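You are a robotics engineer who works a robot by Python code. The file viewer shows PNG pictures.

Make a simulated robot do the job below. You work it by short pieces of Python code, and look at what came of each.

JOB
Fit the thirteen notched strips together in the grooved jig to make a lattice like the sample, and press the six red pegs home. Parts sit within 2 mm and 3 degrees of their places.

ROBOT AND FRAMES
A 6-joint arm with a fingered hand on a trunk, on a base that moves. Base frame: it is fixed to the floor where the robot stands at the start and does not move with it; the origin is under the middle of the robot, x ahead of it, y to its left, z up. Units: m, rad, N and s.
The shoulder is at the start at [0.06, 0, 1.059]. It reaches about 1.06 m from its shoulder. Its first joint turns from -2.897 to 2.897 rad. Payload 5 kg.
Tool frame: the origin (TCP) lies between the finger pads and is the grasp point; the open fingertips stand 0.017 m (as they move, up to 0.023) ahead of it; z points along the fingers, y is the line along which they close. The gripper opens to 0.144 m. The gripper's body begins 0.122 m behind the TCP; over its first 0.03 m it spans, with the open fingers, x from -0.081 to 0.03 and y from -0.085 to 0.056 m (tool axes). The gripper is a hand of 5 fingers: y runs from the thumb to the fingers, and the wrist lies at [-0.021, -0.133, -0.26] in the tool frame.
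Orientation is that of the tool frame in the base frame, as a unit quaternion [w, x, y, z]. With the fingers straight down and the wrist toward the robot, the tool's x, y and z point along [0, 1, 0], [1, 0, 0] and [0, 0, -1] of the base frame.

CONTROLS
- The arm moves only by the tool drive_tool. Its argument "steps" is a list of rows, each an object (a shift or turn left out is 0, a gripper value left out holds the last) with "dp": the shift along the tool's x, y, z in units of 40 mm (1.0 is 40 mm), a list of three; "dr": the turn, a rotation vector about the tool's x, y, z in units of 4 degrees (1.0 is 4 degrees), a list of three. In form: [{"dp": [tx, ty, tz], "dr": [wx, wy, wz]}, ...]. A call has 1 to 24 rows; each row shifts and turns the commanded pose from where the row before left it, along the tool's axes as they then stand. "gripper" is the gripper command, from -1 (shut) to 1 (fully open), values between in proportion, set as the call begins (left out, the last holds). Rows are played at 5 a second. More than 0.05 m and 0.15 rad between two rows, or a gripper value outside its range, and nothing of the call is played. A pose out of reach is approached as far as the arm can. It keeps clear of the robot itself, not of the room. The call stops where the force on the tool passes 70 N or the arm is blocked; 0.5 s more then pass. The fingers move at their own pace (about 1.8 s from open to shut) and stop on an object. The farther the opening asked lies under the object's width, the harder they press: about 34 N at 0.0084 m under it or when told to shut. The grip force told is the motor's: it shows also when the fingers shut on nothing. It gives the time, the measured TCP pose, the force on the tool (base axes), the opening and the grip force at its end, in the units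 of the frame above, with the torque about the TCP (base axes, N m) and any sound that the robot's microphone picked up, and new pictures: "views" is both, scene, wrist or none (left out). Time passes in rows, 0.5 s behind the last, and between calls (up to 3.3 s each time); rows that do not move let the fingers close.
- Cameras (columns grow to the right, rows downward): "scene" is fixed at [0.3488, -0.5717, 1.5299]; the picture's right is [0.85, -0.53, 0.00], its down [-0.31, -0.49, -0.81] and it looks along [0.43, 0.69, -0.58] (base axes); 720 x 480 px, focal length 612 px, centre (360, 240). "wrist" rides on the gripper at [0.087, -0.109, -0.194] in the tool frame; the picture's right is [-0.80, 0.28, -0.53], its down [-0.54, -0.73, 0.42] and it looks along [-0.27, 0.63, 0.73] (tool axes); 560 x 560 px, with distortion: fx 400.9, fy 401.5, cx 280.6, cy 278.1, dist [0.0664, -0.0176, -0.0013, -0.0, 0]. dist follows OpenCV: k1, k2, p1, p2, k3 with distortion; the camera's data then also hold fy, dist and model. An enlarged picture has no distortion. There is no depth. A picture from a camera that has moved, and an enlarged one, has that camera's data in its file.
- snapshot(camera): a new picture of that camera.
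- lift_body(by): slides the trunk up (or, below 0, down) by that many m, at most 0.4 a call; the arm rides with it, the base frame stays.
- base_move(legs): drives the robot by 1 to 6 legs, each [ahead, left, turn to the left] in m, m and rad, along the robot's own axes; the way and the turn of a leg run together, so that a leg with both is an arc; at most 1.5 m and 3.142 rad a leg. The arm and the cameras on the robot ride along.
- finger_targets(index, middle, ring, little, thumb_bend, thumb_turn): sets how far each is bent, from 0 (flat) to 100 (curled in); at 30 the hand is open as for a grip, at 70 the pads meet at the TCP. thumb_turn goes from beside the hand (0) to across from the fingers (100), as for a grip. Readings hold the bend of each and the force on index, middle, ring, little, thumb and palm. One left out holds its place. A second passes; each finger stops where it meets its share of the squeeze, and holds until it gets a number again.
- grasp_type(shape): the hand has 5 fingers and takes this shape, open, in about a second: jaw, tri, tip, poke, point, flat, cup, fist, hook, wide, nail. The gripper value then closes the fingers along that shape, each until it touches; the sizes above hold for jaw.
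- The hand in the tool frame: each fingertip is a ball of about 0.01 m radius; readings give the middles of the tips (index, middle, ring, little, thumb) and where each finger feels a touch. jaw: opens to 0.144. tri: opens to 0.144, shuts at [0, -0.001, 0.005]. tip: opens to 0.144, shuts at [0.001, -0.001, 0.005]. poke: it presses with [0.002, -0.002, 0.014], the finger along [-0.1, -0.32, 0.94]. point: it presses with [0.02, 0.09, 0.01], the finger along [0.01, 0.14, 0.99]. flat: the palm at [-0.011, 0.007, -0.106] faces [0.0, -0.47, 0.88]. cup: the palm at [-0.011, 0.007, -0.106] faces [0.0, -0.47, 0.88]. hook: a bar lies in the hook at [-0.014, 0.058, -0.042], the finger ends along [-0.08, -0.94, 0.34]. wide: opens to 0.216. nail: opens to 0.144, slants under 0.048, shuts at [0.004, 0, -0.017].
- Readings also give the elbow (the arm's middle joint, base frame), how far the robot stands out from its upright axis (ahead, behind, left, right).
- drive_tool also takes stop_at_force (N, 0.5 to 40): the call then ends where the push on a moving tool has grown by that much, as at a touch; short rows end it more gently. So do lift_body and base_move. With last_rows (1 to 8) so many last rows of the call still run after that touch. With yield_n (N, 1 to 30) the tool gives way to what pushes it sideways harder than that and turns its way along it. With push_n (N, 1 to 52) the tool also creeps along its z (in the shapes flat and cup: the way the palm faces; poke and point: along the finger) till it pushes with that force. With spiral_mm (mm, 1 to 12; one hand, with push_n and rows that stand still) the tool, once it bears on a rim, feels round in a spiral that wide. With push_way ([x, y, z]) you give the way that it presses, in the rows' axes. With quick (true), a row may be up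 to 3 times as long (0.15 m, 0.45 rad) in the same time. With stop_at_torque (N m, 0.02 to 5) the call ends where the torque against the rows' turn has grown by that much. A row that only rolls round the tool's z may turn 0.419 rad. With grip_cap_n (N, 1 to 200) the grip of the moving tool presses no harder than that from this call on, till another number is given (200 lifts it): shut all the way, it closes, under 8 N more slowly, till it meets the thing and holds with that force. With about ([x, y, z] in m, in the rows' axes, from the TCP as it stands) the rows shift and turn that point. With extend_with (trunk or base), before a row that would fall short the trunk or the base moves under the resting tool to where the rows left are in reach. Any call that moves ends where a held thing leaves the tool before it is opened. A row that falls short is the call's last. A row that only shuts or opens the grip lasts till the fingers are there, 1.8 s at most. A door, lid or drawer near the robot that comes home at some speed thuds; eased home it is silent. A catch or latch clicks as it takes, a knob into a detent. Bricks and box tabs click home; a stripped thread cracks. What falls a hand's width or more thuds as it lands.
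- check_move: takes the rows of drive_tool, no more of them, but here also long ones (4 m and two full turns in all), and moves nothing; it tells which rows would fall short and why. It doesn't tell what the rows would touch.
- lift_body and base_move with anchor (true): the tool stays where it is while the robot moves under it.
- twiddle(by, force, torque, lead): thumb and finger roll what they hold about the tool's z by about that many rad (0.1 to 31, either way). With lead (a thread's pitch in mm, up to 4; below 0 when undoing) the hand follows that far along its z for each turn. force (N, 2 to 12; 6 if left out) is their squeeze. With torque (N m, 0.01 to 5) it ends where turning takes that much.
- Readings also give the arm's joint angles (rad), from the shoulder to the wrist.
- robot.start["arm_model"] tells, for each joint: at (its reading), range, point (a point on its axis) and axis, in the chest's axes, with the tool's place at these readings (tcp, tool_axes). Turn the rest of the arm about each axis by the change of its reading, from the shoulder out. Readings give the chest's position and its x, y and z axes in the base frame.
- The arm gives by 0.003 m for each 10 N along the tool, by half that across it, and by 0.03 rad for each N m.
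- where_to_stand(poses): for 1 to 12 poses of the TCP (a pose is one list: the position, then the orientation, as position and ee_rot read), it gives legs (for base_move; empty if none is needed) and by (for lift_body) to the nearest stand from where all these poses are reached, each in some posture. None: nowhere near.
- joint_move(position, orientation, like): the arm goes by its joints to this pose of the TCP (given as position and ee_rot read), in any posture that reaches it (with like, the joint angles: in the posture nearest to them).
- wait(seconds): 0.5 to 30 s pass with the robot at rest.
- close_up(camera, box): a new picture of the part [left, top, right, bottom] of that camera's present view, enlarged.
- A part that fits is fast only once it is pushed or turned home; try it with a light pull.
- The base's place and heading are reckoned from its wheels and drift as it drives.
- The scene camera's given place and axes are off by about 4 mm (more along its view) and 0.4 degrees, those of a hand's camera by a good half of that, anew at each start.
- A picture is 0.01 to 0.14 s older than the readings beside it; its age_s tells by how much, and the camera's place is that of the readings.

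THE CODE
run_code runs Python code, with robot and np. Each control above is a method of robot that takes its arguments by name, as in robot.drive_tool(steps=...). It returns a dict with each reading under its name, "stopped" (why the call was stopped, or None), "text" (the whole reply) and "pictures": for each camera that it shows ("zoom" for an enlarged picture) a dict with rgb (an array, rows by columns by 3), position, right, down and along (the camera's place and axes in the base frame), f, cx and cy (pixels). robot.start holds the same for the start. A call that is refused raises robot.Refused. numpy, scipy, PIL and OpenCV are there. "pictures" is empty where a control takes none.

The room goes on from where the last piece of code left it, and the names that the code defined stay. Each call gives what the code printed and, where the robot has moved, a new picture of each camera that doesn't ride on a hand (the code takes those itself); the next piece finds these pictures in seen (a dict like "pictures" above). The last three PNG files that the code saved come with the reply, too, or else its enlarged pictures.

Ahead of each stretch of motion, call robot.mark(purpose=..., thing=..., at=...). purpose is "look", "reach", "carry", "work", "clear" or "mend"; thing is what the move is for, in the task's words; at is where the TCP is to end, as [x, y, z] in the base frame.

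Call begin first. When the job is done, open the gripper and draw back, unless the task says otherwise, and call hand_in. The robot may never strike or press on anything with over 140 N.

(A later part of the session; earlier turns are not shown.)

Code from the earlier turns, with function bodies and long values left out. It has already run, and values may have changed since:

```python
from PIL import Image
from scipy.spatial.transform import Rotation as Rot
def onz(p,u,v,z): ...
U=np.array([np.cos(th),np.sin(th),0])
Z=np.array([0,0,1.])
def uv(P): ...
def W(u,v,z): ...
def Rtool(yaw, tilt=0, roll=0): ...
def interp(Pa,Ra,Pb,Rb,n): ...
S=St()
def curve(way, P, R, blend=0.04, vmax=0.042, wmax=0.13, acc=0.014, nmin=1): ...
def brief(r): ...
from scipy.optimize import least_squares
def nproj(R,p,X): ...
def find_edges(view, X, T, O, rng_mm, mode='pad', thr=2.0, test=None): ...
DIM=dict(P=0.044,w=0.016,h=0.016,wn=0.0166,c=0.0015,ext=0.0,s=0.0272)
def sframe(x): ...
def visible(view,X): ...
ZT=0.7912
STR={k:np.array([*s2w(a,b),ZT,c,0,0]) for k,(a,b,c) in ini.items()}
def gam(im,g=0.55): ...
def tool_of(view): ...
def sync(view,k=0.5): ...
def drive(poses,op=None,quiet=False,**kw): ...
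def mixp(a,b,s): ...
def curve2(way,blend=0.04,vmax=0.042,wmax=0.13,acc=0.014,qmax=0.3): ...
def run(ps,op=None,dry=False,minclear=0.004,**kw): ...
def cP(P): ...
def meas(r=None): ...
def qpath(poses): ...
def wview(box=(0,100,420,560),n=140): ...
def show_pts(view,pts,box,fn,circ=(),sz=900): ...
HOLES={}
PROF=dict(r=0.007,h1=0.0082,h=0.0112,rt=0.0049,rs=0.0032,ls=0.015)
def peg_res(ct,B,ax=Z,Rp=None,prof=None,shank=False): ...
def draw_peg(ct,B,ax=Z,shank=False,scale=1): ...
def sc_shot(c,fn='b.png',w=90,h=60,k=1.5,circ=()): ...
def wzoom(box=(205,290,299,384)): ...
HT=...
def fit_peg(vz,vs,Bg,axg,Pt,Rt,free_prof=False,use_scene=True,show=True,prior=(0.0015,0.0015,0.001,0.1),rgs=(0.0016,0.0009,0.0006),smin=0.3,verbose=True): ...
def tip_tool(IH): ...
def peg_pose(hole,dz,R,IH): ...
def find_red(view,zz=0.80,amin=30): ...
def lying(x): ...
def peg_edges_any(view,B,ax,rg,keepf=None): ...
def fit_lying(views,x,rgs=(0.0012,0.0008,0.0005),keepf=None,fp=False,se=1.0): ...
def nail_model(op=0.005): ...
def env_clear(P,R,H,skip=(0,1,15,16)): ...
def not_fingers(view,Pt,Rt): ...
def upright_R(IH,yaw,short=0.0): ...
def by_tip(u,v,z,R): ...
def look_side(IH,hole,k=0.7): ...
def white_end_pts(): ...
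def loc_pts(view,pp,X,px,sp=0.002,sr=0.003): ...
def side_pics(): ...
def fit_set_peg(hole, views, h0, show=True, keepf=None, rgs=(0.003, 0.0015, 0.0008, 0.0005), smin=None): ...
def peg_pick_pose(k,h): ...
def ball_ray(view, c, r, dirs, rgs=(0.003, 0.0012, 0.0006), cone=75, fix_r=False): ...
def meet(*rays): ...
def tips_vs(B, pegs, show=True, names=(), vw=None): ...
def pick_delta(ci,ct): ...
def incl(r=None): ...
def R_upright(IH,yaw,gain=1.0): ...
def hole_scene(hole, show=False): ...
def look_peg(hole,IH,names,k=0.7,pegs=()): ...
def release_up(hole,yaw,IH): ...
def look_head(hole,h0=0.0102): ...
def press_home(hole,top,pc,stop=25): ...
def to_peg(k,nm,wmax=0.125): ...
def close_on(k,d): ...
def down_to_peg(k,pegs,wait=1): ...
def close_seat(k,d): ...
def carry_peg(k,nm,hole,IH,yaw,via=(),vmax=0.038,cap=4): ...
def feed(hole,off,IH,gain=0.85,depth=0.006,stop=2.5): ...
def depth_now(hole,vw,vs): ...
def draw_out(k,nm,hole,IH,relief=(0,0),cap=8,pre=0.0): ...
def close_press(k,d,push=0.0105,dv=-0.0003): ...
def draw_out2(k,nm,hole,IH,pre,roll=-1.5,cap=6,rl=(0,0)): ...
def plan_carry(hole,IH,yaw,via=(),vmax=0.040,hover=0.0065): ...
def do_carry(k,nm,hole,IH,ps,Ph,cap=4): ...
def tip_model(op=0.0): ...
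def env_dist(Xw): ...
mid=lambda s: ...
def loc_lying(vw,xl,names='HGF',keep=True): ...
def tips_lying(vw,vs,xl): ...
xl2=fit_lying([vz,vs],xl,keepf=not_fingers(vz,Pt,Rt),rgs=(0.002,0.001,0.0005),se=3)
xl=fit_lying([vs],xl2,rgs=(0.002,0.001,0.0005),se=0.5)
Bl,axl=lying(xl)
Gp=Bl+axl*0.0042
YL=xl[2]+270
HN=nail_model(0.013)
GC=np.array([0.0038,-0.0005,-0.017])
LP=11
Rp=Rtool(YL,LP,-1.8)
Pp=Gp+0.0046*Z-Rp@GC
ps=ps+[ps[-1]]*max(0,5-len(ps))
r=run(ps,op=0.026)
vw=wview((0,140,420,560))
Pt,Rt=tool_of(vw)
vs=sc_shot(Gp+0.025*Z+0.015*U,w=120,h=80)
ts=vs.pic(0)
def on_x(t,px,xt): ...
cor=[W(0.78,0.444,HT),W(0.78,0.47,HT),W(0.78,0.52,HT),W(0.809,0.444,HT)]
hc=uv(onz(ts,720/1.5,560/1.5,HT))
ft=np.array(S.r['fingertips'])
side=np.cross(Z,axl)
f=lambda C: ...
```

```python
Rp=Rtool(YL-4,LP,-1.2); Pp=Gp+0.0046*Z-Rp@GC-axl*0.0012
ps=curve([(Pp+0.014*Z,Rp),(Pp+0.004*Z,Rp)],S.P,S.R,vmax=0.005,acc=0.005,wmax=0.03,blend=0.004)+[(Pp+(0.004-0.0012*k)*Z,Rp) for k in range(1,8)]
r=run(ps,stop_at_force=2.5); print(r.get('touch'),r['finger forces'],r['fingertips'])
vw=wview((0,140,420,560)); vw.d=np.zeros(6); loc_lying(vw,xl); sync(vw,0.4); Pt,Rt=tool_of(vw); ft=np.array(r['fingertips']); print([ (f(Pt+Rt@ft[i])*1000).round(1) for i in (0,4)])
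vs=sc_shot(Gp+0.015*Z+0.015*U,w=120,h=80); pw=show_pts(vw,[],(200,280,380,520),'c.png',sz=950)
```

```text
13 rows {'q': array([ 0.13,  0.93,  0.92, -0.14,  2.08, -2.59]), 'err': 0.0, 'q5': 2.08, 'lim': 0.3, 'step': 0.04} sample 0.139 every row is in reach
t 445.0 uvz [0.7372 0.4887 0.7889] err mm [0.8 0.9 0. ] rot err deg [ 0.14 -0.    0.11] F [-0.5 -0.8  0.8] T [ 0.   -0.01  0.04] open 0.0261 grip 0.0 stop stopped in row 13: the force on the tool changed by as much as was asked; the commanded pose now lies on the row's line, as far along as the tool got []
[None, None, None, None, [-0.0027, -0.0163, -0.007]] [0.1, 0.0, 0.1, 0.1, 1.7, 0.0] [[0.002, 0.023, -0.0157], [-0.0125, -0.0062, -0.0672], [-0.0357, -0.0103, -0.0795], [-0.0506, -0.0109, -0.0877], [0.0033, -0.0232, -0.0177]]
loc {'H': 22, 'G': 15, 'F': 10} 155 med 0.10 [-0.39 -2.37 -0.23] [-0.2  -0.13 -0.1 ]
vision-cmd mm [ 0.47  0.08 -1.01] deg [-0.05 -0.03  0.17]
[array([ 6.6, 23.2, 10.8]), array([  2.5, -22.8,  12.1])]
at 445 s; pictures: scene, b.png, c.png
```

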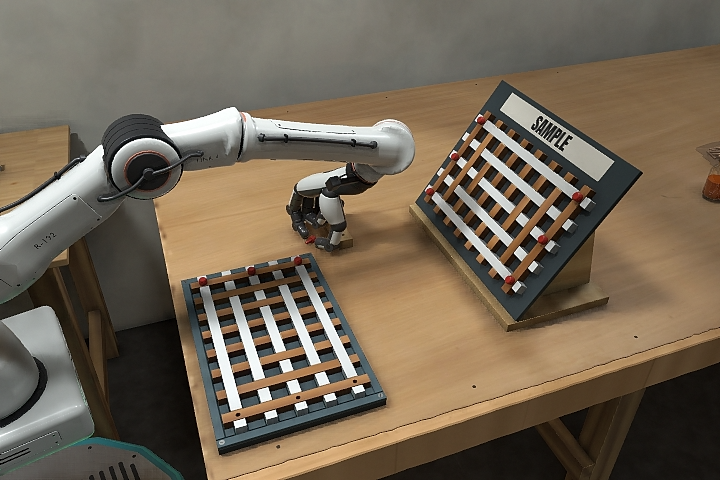

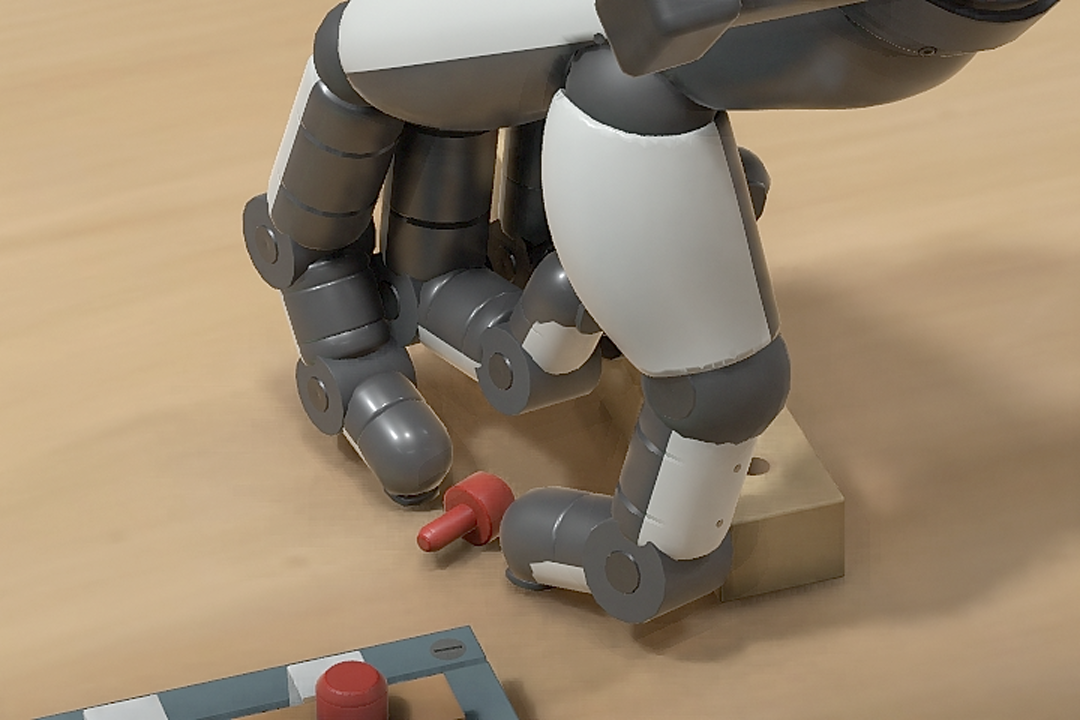

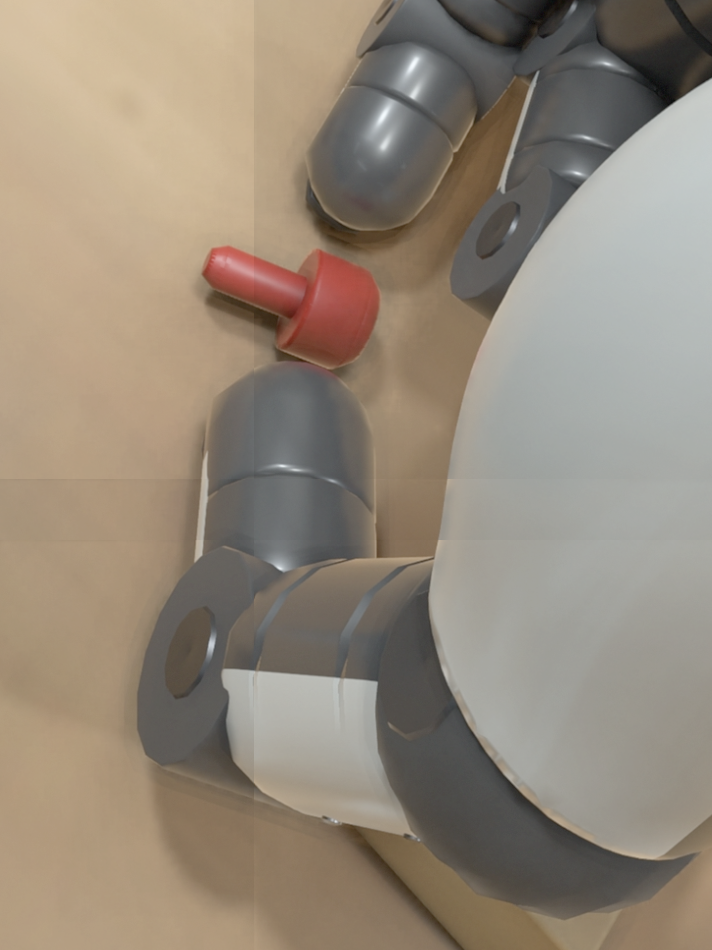

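```python
Pn=S.P-0.0004*Z
r=drive([(Pn,S.R)]*4,op=0.0,grip_cap_n=5); print(r.get('touch'),r['finger forces'],r['fingertips'][0],r['fingertips'][4],incl())
vw=wview((0,140,420,560)); vw.d=np.zeros(6); loc_lying(vw,xl,keep=False); Pt,Rt=tool_of(vw); ft=np.array(r['fingertips'])
vs=sc_shot(Gp+0.008*Z); vz=wzoom((220,310,314,404)); vz.d=vw.d.copy(); xl2=fit_lying([vz,vs],xl,keepf=not_fingers(vz,Pt,Rt),rgs=(0.002,0.001,0.0005),se=4)
Bl,axl=lying(xl2); side=np.cross(Z,axl); print([ (f(Pt+Rt@ft[i])*1000).round(1) for i in (0,4)],'base in tool',((Bl-Pt)@Rt*1000).round(1),(axl@Rt).round(3)); Image.fromarray(gam(vz.pic(0)['rgb'],0.7)).save('c.png')
```

```text
t 447.0 uvz [0.738  0.4895 0.7875] err mm [ 1.4  1.7 -0.6] rot err deg [0.27 0.05 0.03] F [ 0.  -1.2  1.2] T [-0.01  0.01 -0.02] open 0.0102 grip 5.1 stop None []
[[0.0045, 0.006, -0.0152], None, None, None, [0.0015, -0.0107, -0.0127]] [3.2, 0.0, 0.1, 0.1, 4.8, 0.1] [0.0054, 0.013, -0.0158] [0.003, -0.0185, -0.0188] [(5.0, -7.0, 7.1), (38.0, -11.0, 10.0)]
loc {'H': 21, 'G': 15, 'F': 10} 0 med 0.07 [-0.51 -0.97 -1.21] [-0.11 -0.02  0.15]
[   0.7339    0.483  -155.8203    5.9469    0.0003] [100, 85]
[array([ 2.3, 15.9,  8.9]), array([  5.1, -15.5,  10.7])] base in tool [  7.2  -3.1 -14.6] [-0.957  0.011 -0.29 ]
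at 447 s; pictures: scene, b.png, a.png, c.png
```

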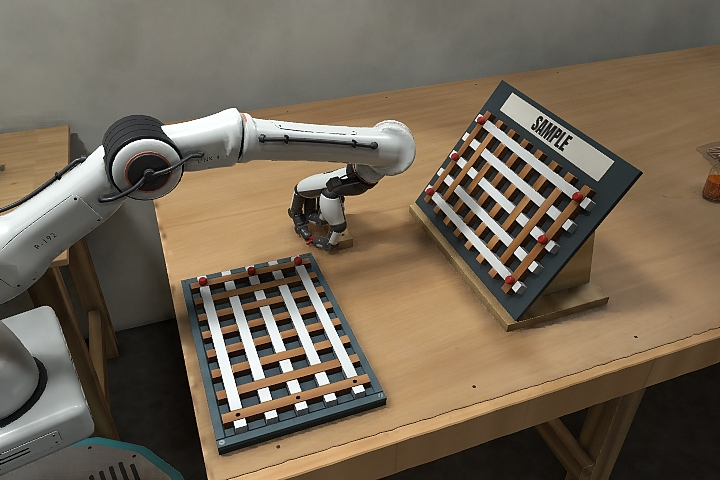

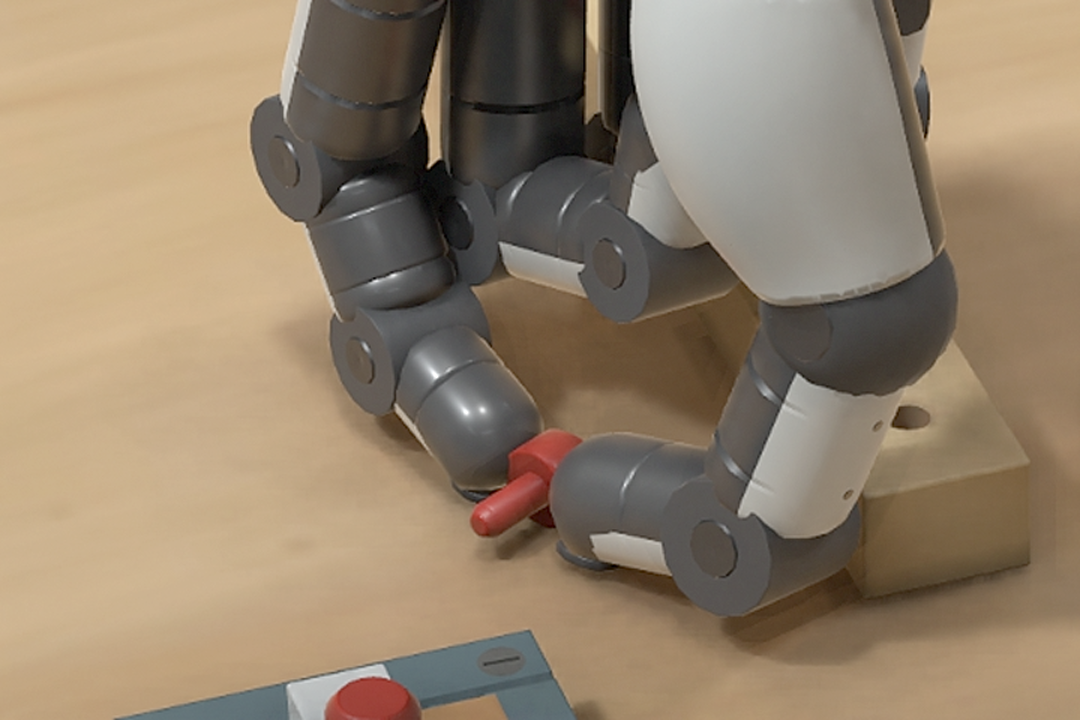

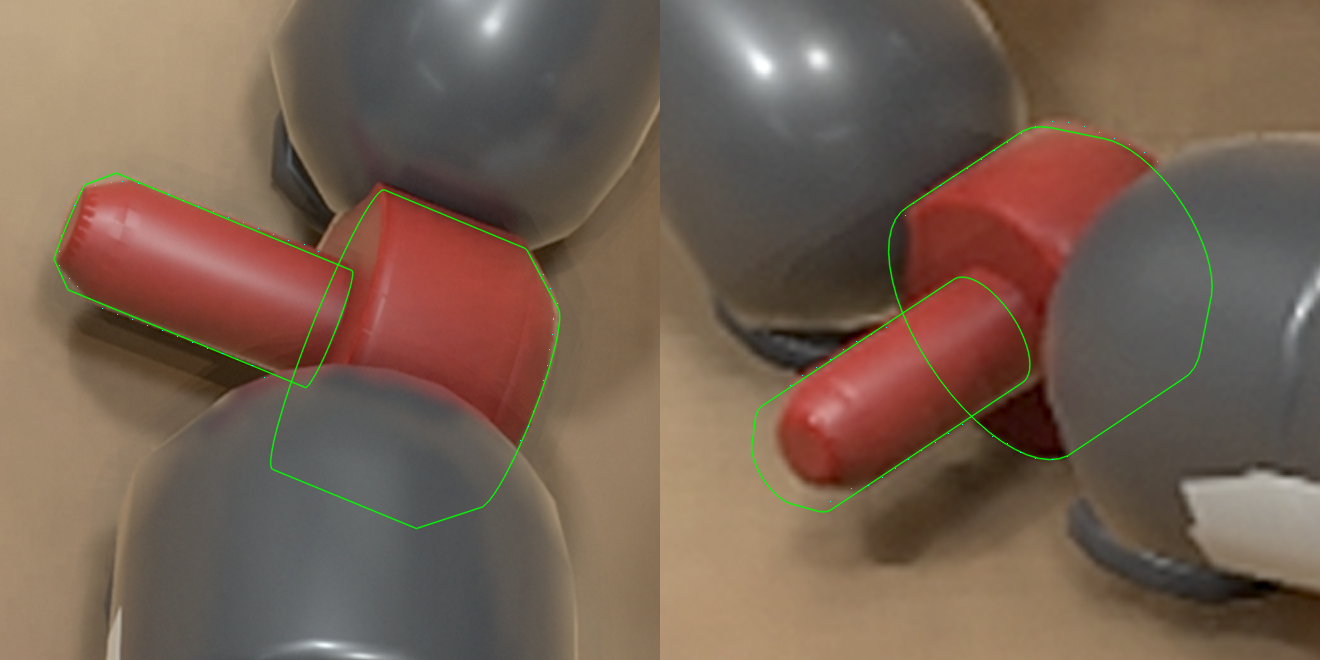

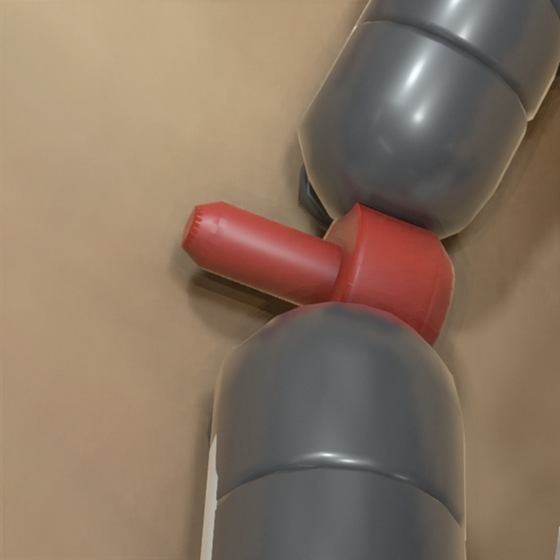

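```python
sync(vw,0.4)
Ps=S.P.copy(); ps=[(Ps+dz*Z-0.10*dz*U,S.R) for dz in (0.003,0.009,0.017,0.025,0.032,0.036)]
robot.mark(purpose='carry',thing='the fourth red peg',at=[float(c) for c in W(*HOLES['L2'])+0.014*Z])
r=run(ps); print(r.get('touch'),r['finger forces'],r['fingertips'][0],r['fingertips'][4],incl())
IHl=((Bl-Pt)@Rt,np.array([-0.975,0.011,-0.22]))
vw=wview((0,140,420,560)); vw.d=np.zeros(6); loc_lying(vw,xl,keep=False); sync(vw,0.8); Pt,Rt=tool_of(vw)
vs=sc_shot(Pt+Rt@IHl[0]); vz=wzoom((220,310,314,404)); vz.d=vw.d.copy()
def fit_any(views,B,ax,Pt,Rt,rgs=(0.002,0.0012,0.0007,0.0005),sp=0.002,sa=0.15):
    e1=np.cross(ax,Rt[:,1]); e1/=np.linalg.norm(e1); e2=np.cross(ax,e1); x=np.zeros(5)
    def pose(x): a=ax+x[3]*e1+x[4]*e2; return B+x[:3],a/np.linalg.norm(a)
    for rg in rgs:
        cs=[peg_edges_any(v,*pose(x),rg,keepf=not_fingers(v,Pt,Rt)) for v in views]
        def res(x):
            e=np.concatenate([peg_res(c,*pose(x),shank=True) for c in cs if len(c['q'])])/max(0.00012,rg/5); return np.r_[np.sign(e)*np.sqrt(np.log1p(e*e))*0.7,x[:3]/sp,x[3:]/sa]
        x=least_squares(res,x,x_scale=[.001]*3+[.05]*2).x
    B2,a2=pose(x); Image.fromarray(np.hstack([draw_peg(c,B2,a2,True,2)[110:770,110:770] for c in cs])).save('a.png')
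    print('base in tool',((B2-Pt)@Rt*1000).round(2),'axis',(a2@Rt).round(3),'lean in hand %.1f'%np.degrees(np.arctan2(-(a2@Rt)[2],-(a2@Rt)[0])),[len(c['q']) for c in cs]); return B2,a2
if not r['stopped']:
    B,ax=fit_any([vz,vs],Pt+Rt@IHl[0],Rt@IHl[1],Pt,Rt); IH=((B-Pt)@Rt,ax@Rt)
Image.new('RGB',(8,8)).save('c.png')
```

```text
vision-cmd mm [-0.19  0.07 -2.66] deg [0.17 0.02 0.34]
6 rows {'q': array([ 0.13,  0.89,  0.89, -0.18,  2.17, -2.61]), 'err': 0.0, 'q5': 2.1, 'lim': 0.39, 'step': 0.02} sample 0.1422 every row is in reach
t 448.7 uvz [0.7333 0.4873 0.8226] err mm [ 0.4 -0.5 -0.4] rot err deg [ 0.2   0.04 -0.11] F [ 0.4  0.7 -0.1] T [0.04 0.03 0.02] open 0.0083 grip 3.0 stop None []
[[0.0035, 0.0057, -0.0142], None, None, None, [0.0028, -0.0095, -0.0143]] [2.3, 0.0, 0.0, 0.1, 2.2, 0.0] [0.0046, 0.0141, -0.016] [0.0028, -0.0181, -0.0184] [(12.0, -7.0, 8.7), (25.0, 0.0, 9.5)]
loc {'H': 25, 'G': 18, 'F': 11} 0 med 0.08 [-0.25 -0.95 -1.28] [-0.13 -0.03  0.15]
vision-cmd mm [-0.28 -0.31 -2.16] deg [ 0.05 -0.02  0.21]
base in tool [  7.26  -3.22 -14.36] axis [-0.978  0.093 -0.187] lean in hand 10.8 [100, 64]
at 449 s; pictures: scene, b.png, a.png, c.png
```

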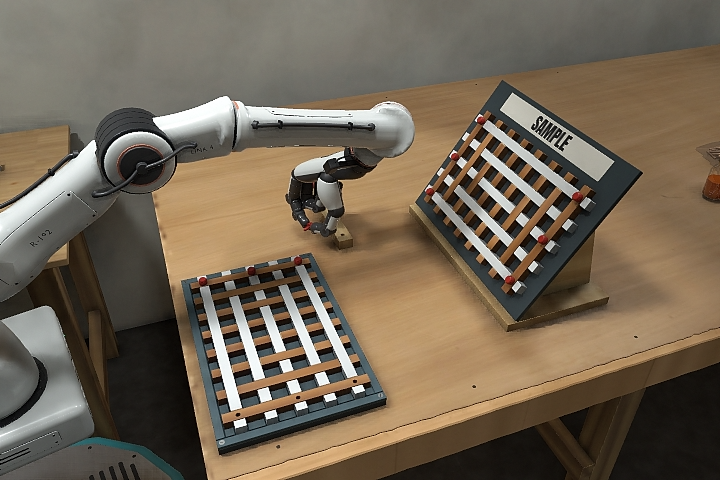

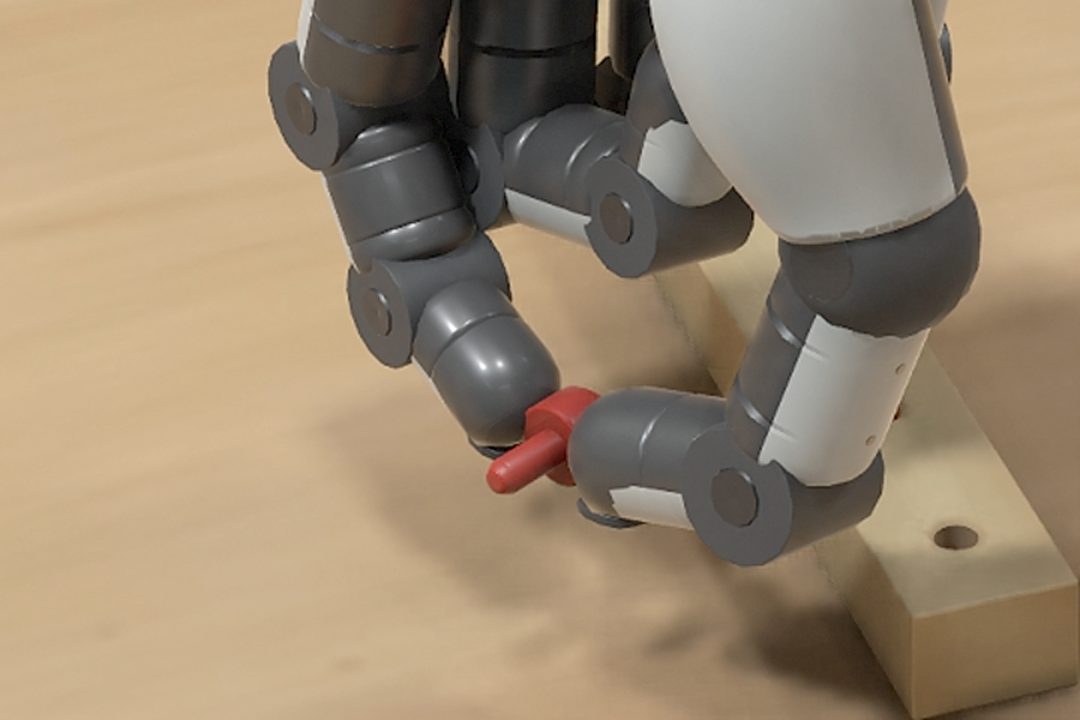

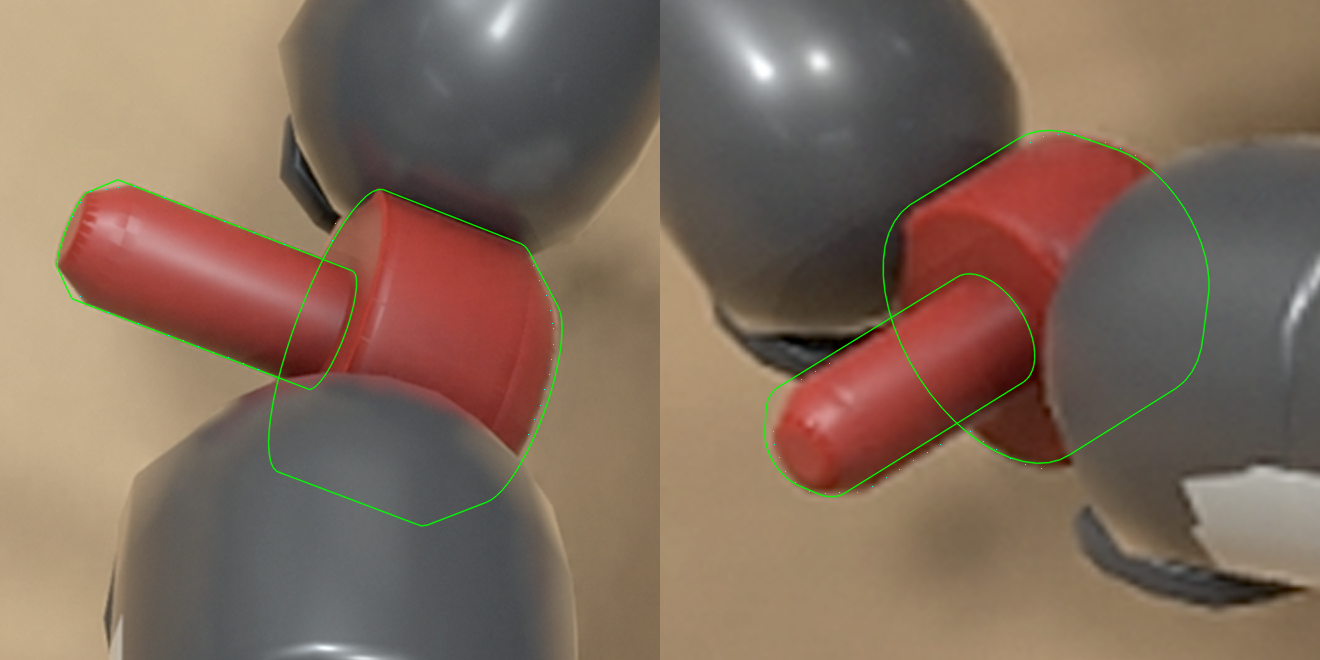

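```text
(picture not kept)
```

```python
YH=-50; a_=IH[1]; Rh=upright_R(IH,YH,10.0); print('hand',Rot.from_matrix(Rtool(YH).T@Rh).as_euler('YXZ',degrees=True).round(1),'peg lean',np.degrees(uv(Rh@IH[1]))[:2].round(1))
HN=nail_model(0.0); HCUR=HN
def by_tip(u,v,z,R): return W(u,v,z)-R@tip_tool(IH),R
for dz in (0.006,-0.0045):
    P,R=peg_pose('L2',dz,Rh,IH); print(dz,env_clear(P,R,HN,skip=()),'cam',uv(P+R@[0.087,-0.109,-0.194]).round(3),[(i,round(float(env_dist(np.array([P+R@HN[i,:3]]))[0]-HN[i,3]),4)) for i in (0,4,9,15,19,24,29,-2,-1)])
mid=lambda s:mixp((S.P,S.R),(S.P,Rh),s)[1]
print('turn',np.degrees(np.linalg.norm(Rot.from_matrix(Rh@S.R.T).as_rotvec())),uv(Rot.from_matrix(Rh@S.R.T).as_rotvec()).round(2))
way=[by_tip(0.735,0.45,0.862,mid(0.1)),by_tip(0.755,0.27,0.885,mid(0.55)),by_tip(0.74,0.13,0.866,mid(0.92)),by_tip(0.728,0.098,0.846,Rh)]
ps=curve2(way,0.05,0.045,0.145,0.016,0.33); print([env_clear(P,R,HN,skip=())[0] for P,R in ps]); print(qpath(ps).round(2)); run(ps,dry=True)
```

```text
hand [-69.3  -2.3   4.9] peg lean [-7.5 -6.5]
0.006 (0.0077, 106) cam [0.76  0.294 0.82 ] [(0, 0.0156), (4, 0.0172), (9, 0.0392), (15, 0.0133), (19, 0.0099), (24, 0.0205), (29, 0.0265), (-2, 0.0085), (-1, 0.0077)]
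-0.0045 (-0.0028, 106) cam [0.76  0.294 0.81 ] [(0, 0.0051), (4, 0.0074), (9, 0.03), (15, 0.0028), (19, -0.0006), (24, 0.01), (29, 0.0161), (-2, -0.002), (-1, -0.0028)]
turn 171.39312437158796 [-1.59 -1.09 -2.29]
[0.0295, 0.0341, 0.0429, 0.046, 0.0444, 0.0429, 0.0466, 0.0566, 0.0643, 0.0661, 0.0682, 0.0708, 0.0726, 0.0729, 0.0722, 0.0719, 0.072, 0.0698, 0.0658, 0.0614, 0.0546, 0.0421, 0.0326, 0.0266]
[[ 0.13  0.87  0.91 -0.17  2.13 -2.58]
 [ 0.13  0.83  0.95 -0.15  2.05 -2.48]
 [ 0.14  0.76  1.01 -0.14  1.93 -2.34]
 [ 0.15  0.69  1.09 -0.13  1.79 -2.2 ]
 [ 0.15  0.62  1.17 -0.13  1.66 -2.06]
 [ 0.16  0.56  1.25 -0.15  1.53 -1.91]
 [ 0.16  0.51  1.32 -0.19  1.42 -1.76]
 [ 0.15  0.46  1.37 -0.25  1.32 -1.6 ]
 [ 0.15  0.43  1.42 -0.33  1.24 -1.44]
 [ 0.14  0.41  1.45 -0.44  1.18 -1.26]
 [ 0.13  0.39  1.48 -0.55  1.13 -1.08]
 [ 0.12  0.39  1.5  -0.69  1.12 -0.9 ]
 [ 0.12  0.39  1.51 -0.83  1.12 -0.72]
 [ 0.11  0.4   1.53 -0.98  1.14 -0.54]
 [ 0.1   0.42  1.54 -1.12  1.18 -0.38]
 [ 0.09  0.45  1.55 -1.25  1.25 -0.23]
 [ 0.09  0.48  1.54 -1.37  1.33 -0.11]
 [ 0.1   0.53  1.52 -1.49  1.42 -0.02]
 [ 0.11  0.58  1.48 -1.59  1.53  0.06]
 [ 0.12  0.63  1.44 -1.68  1.64  0.12]
 [ 0.14  0.7   1.39 -1.77  1.75  0.16]
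 [ 0.16  0.76  1.34 -1.85  1.86  0.2 ]
 [ 0.18  0.8   1.31 -1.9   1.93  0.22]
 [ 0.19  0.82  1.3  -1.92  1.96  0.23]]
24 rows {'q': array([ 0.19,  0.82,  1.3 , -1.92,  1.96,  0.23]), 'err': 0.0, 'q5': 1.12, 'lim': 0.39, 'step': 0.18} sample 0.1361 every row is in reach
at 449 s; pictures: scene
```

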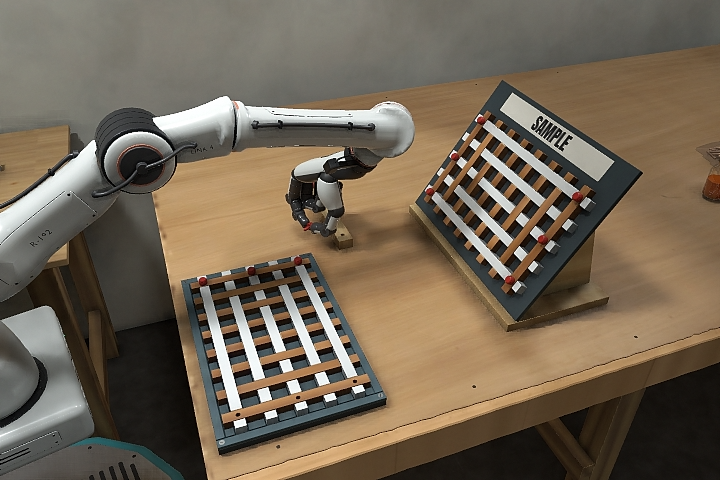

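```python
a_=np.array([-0.981,0.03,-0.19]); Rh=upright_R((IH[0],a_/np.linalg.norm(a_)),YH,10.0)
mid=lambda s:mixp((S.P,S.R),(S.P,Rh),s)[1]
way=[by_tip(0.735,0.45,0.860,mid(0.1)),by_tip(0.755,0.27,0.868,mid(0.55)),by_tip(0.742,0.13,0.858,mid(0.92)),by_tip(0.728,0.098,0.845,Rh)]
ps=curve2(way,0.05,0.045,0.146,0.016,0.33); print([env_clear(P,R,HN,skip=())[0] for P,R in ps])
r=run(ps); print(r.get('touch'),r['finger forces'],r['fingertips'][0],r['fingertips'][4],incl())
vw=wview((0,0,420,560)); Pt,Rt=tool_of(vw)
Image.fromarray(gam(robot.snapshot(camera='wrist')['pictures']['wrist']['rgb'],0.75)).resize((900,900),Image.LANCZOS).save('c.png')
vs=sc_shot(Pt+Rt@IH[0]); vz=wzoom((220,310,314,404)); Image.fromarray(gam(vz.pic(0)['rgb'],0.7)).save('a.png')
```

```text
[0.0292, 0.0334, 0.0413, 0.0432, 0.0396, 0.0368, 0.042, 0.0507, 0.0527, 0.053, 0.0536, 0.0545, 0.0551, 0.0553, 0.0559, 0.057, 0.0585, 0.0586, 0.0554, 0.0506, 0.041, 0.0336, 0.0306]
23 rows {'q': array([ 0.2 ,  0.83,  1.26, -1.87,  1.95,  0.17]), 'err': 0.0, 'q5': 1.13, 'lim': 0.39, 'step': 0.19} sample 0.1293 every row is in reach
t 454.2 uvz [0.7119 0.0839 0.8632] err mm [-4.6  0.9  2.7] rot err deg [ 0.12 -0.01 -0.32] F [ 0.7 -0.4  0.1] T [ 0.01  0.01 -0.01] open 0.007 grip 3.1 stop None []
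[[0.0038, 0.0047, -0.0151], None, None, None, [0.0033, -0.0087, -0.0134]] [3.6, 0.0, 0.0, 0.0, 3.4, 0.0] [0.0044, 0.0127, -0.0153] [0.0041, -0.017, -0.0177] [(1.0, -4.0, 8.0), (27.0, -6.0, 9.4)]
at 454 s; pictures: scene, c.png, b.png, a.png
```

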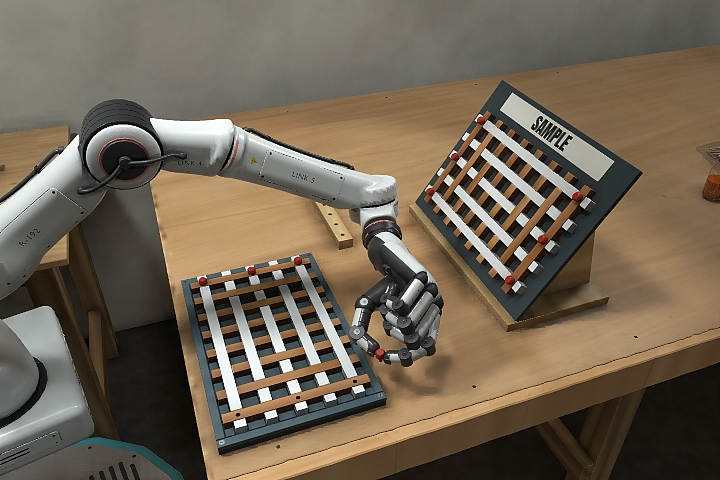

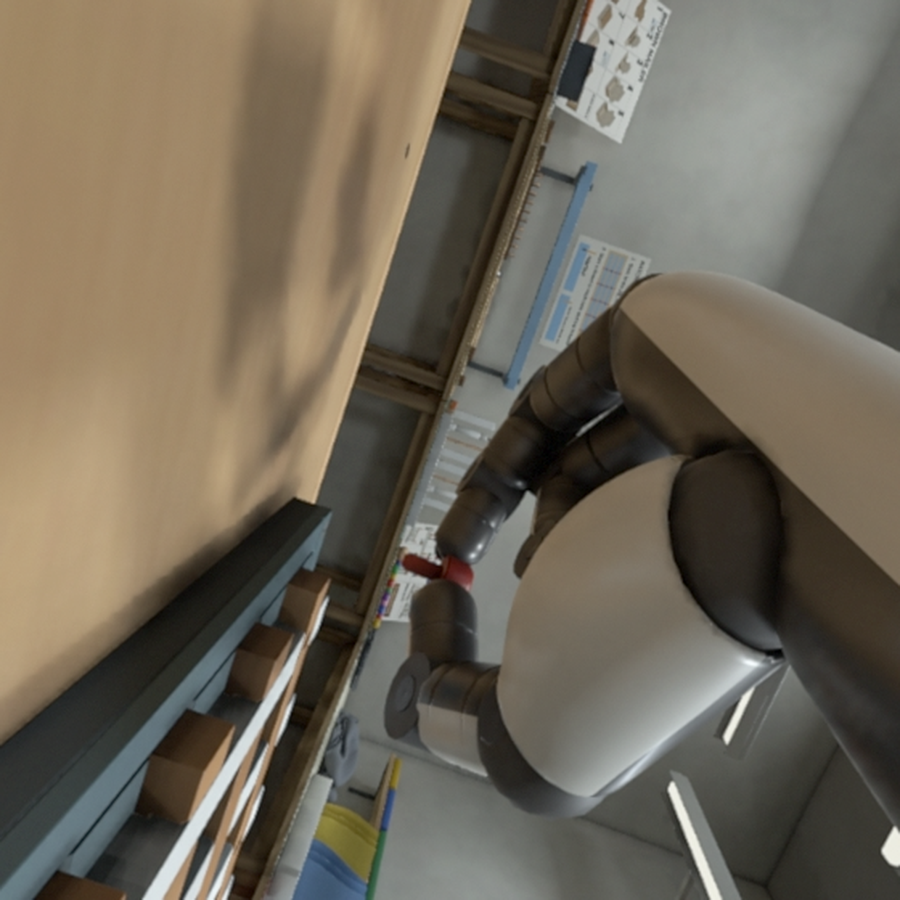

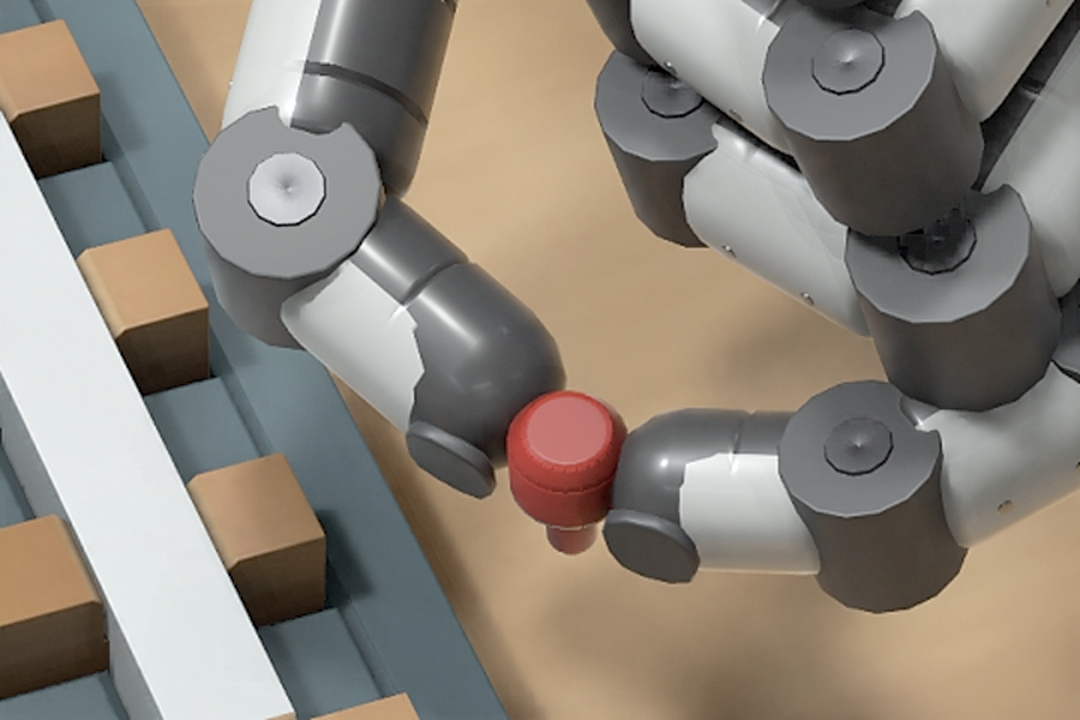

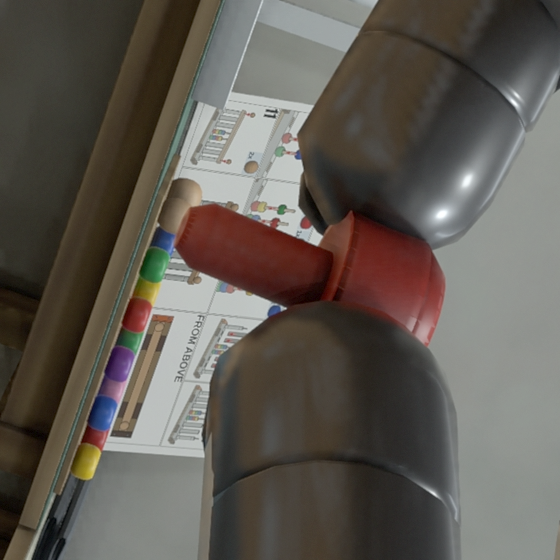

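```python
print({k:(uv(sframe(STR[k])[0]).round(3) if True else 0) for k in STR})
```

```text
{'A': array([0.593, 0.354, 0.805]), 'B': array([0.593, 0.222, 0.805]), 'C': array([0.593, 0.133, 0.806]), 'D': array([0.505, 0.244, 0.806]), 'E': array([0.593, 0.266, 0.805]), 'F': array([0.638, 0.243, 0.805]), 'G': array([0.681, 0.243, 0.805]), 'H': array([0.593, 0.398, 0.806]), 'I': array([0.593, 0.31 , 0.805]), 'J': array([0.593, 0.244, 0.805]), 'K': array([0.549, 0.244, 0.805]), 'M': array([0.593, 0.177, 0.805]), 'L': array([0.593, 0.09 , 0.805])}
at 454 s; pictures: none, as the robot has not moved
```

```python
def end_edges(names='LCM'):
    X=[];T=[];O=[]; w,h=DIM['w'],DIM['h']
    for k in names:
        o,R=sframe(STR[k]); sg=1 if R[:,0]@U>0 else -1; ex,ey,ez=R[:,0]*sg,R[:,1]*sg,R[:,2]; Lh=(5*DIM['P']+DIM['ext'])/2; e=o+ex*Lh
        for t in (-0.35,-0.12,0.12,0.35): X.append(e+ey*t*w+ez*h);T.append(ey);O.append(ez)
        for zz in (0.45,0.6,0.75,0.9):
            for g in (1,-1): X.append(e+ey*g*w/2+ez*zz*h);T.append(ez);O.append(ey*g)
        for s in (0.002,0.005,0.008): X.append(e-ex*s+ey*w/2+ez*h);T.append(ex);O.append(ez)
    return np.array(X),np.array(T),np.array(O)
def loc_ends(vw,names='LCM',rgs=(3,1.5,0.8,0.6),sp=0.002,sr=0.003):
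    X,T,O=end_edges(names); ok=visible(vw,X); X,T,O=X[ok],T[ok],O[ok]
    for rg in rgs:
        I,F,N,Sg=find_edges(vw,X,T,O,rg,'any',1.0)
        def raw(d): q,dep=nproj(*vw.pose(d=d),X[I]); return ((q-F)*N).sum(1)*dep
        def res(d): e=raw(d)/max(0.00015,rg/5000); return np.r_[np.sign(e)*np.sqrt(np.log1p(e*e))*0.6,d[:3]/sp,d[3:]/sr]
        vw.d=least_squares(res,vw.d,x_scale='jac').x
    print('ends',len(I),'of',len(X),'med %.2f'%(1000*np.median(abs(raw(vw.d)))),(uv(vw.d[:3])*1000).round(2),np.degrees(uv(vw.d[3:])).round(2)); return X
vw=wview((60,290,260,560),n=100); vw.d=np.zeros(6); print(DIM)
X=end_edges('LCM')[0]; pp=show_pts(vw,X,(60,300,240,540),'c.png',sz=1100)
```

```text
{'P': np.float64(0.044068828615165416), 'w': np.float64(0.0159220313596556), 'h': np.float64(0.015494798195103335), 'wn': 0.0166, 'c': 0.0015, 'ext': np.float64(-0.00017577120803145854), 's': np.float64(0.026957855254148743)}
at 454 s; pictures: c.png
```

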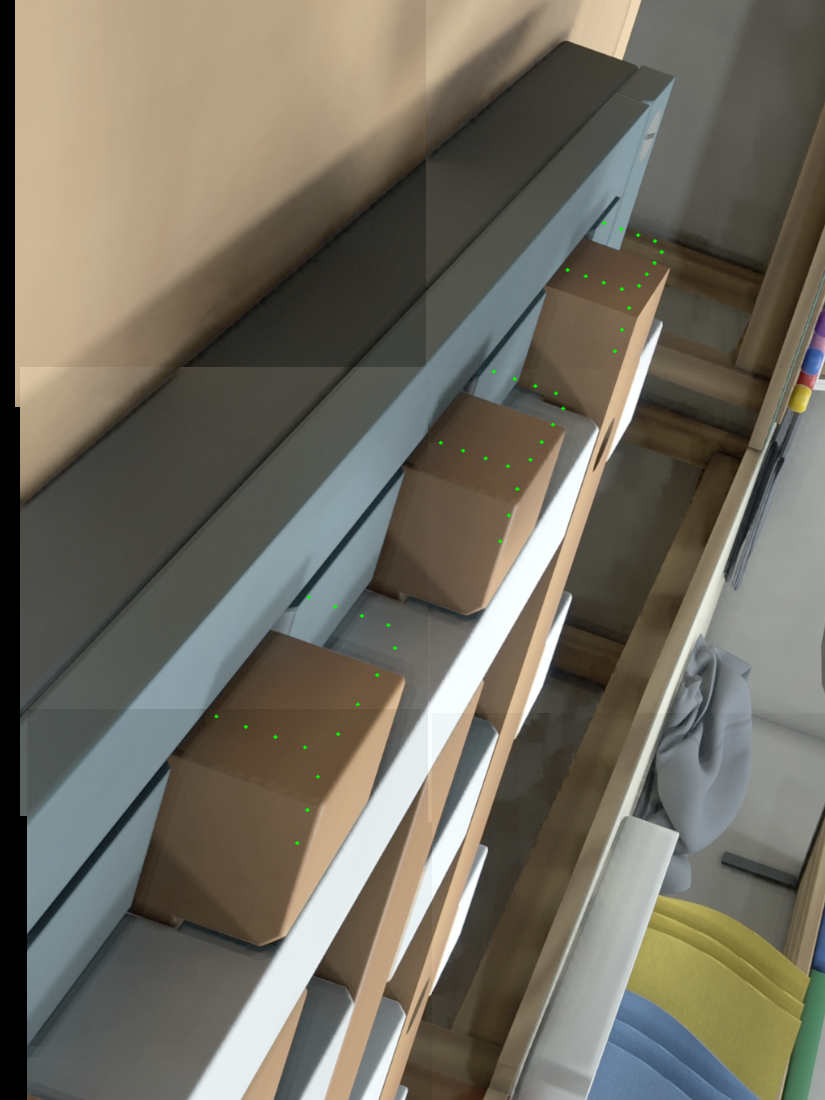

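```python
def end_corners(k):
    o,R=sframe(STR[k]); sg=1 if R[:,0]@U>0 else -1; ex,ey,ez=R[:,0]*sg,R[:,1]*sg,R[:,2]; e=o+ex*(5*DIM['P']+DIM['ext'])/2+ez*DIM['h']; return [e-ey*DIM['w']/2,e+ey*DIM['w']/2]
loc_pts(vw,pp,end_corners('L')+end_corners('C')+end_corners('M')+[W(*HOLES['L2']),W(*HOLES['L1'])],np.array([(669,269),(632,318),(563,429),(517,502),(404,678),(323,803),(603,445),(419,1008)]),sp=0.004,sr=0.004)
X=loc_ends(vw,rgs=(0.8,0.5),sp=0.004,sr=0.004); pp=show_pts(vw,np.r_[X,[W(*HOLES['L2']),W(*HOLES['L1'])]],(60,300,240,540),'c.png',sz=1100); DS=vw.d.copy()
Pt,Rt=tool_of(vw); print(uv(Pt-S.P)*1000); vz=wzoom((220,310,314,404)); vz.d=vw.d.copy(); vs=sc_shot(Pt+Rt@IH[0])
B,ax=fit_peg(vz,vs,Pt+Rt@IH[0],Rt@IH[1],Pt,Rt,smin=-2,rgs=(0.003,0.0015,0.0008,0.0005),prior=(0.002,0.002,0.002,0.15)); print(uv(B-ax*PROF['ls']),ax@Rt)
```

```text
[-2.  -0.4  0.3  0.4  2.5 -0.2  2.   1.8 -0.6 -1.9 -1.2  0.4 -0.7  0.4 -0.3 -0.3  0.5 -0.7 -0.3 -0.6 -0.8 -0.5] [ 2.5159 -2.1503 -1.0561]
ends 45 of 45 med 0.05 [ 1.43 -3.67 -1.63] [ 0.03  0.   -0.06]
[-4.1799 -2.4387 -1.016 ]
peg base in tool [  7.5   -2.96 -13.31] tip in tool [ 21.24  -4.01 -10.85] lean uv deg [-6.7 -9.3] n 82 93 med 0.05
[0.7237 0.0947 0.8435] [-0.9816  0.0751 -0.1757]
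at 454 s; pictures: c.png, b.png, a.png
```

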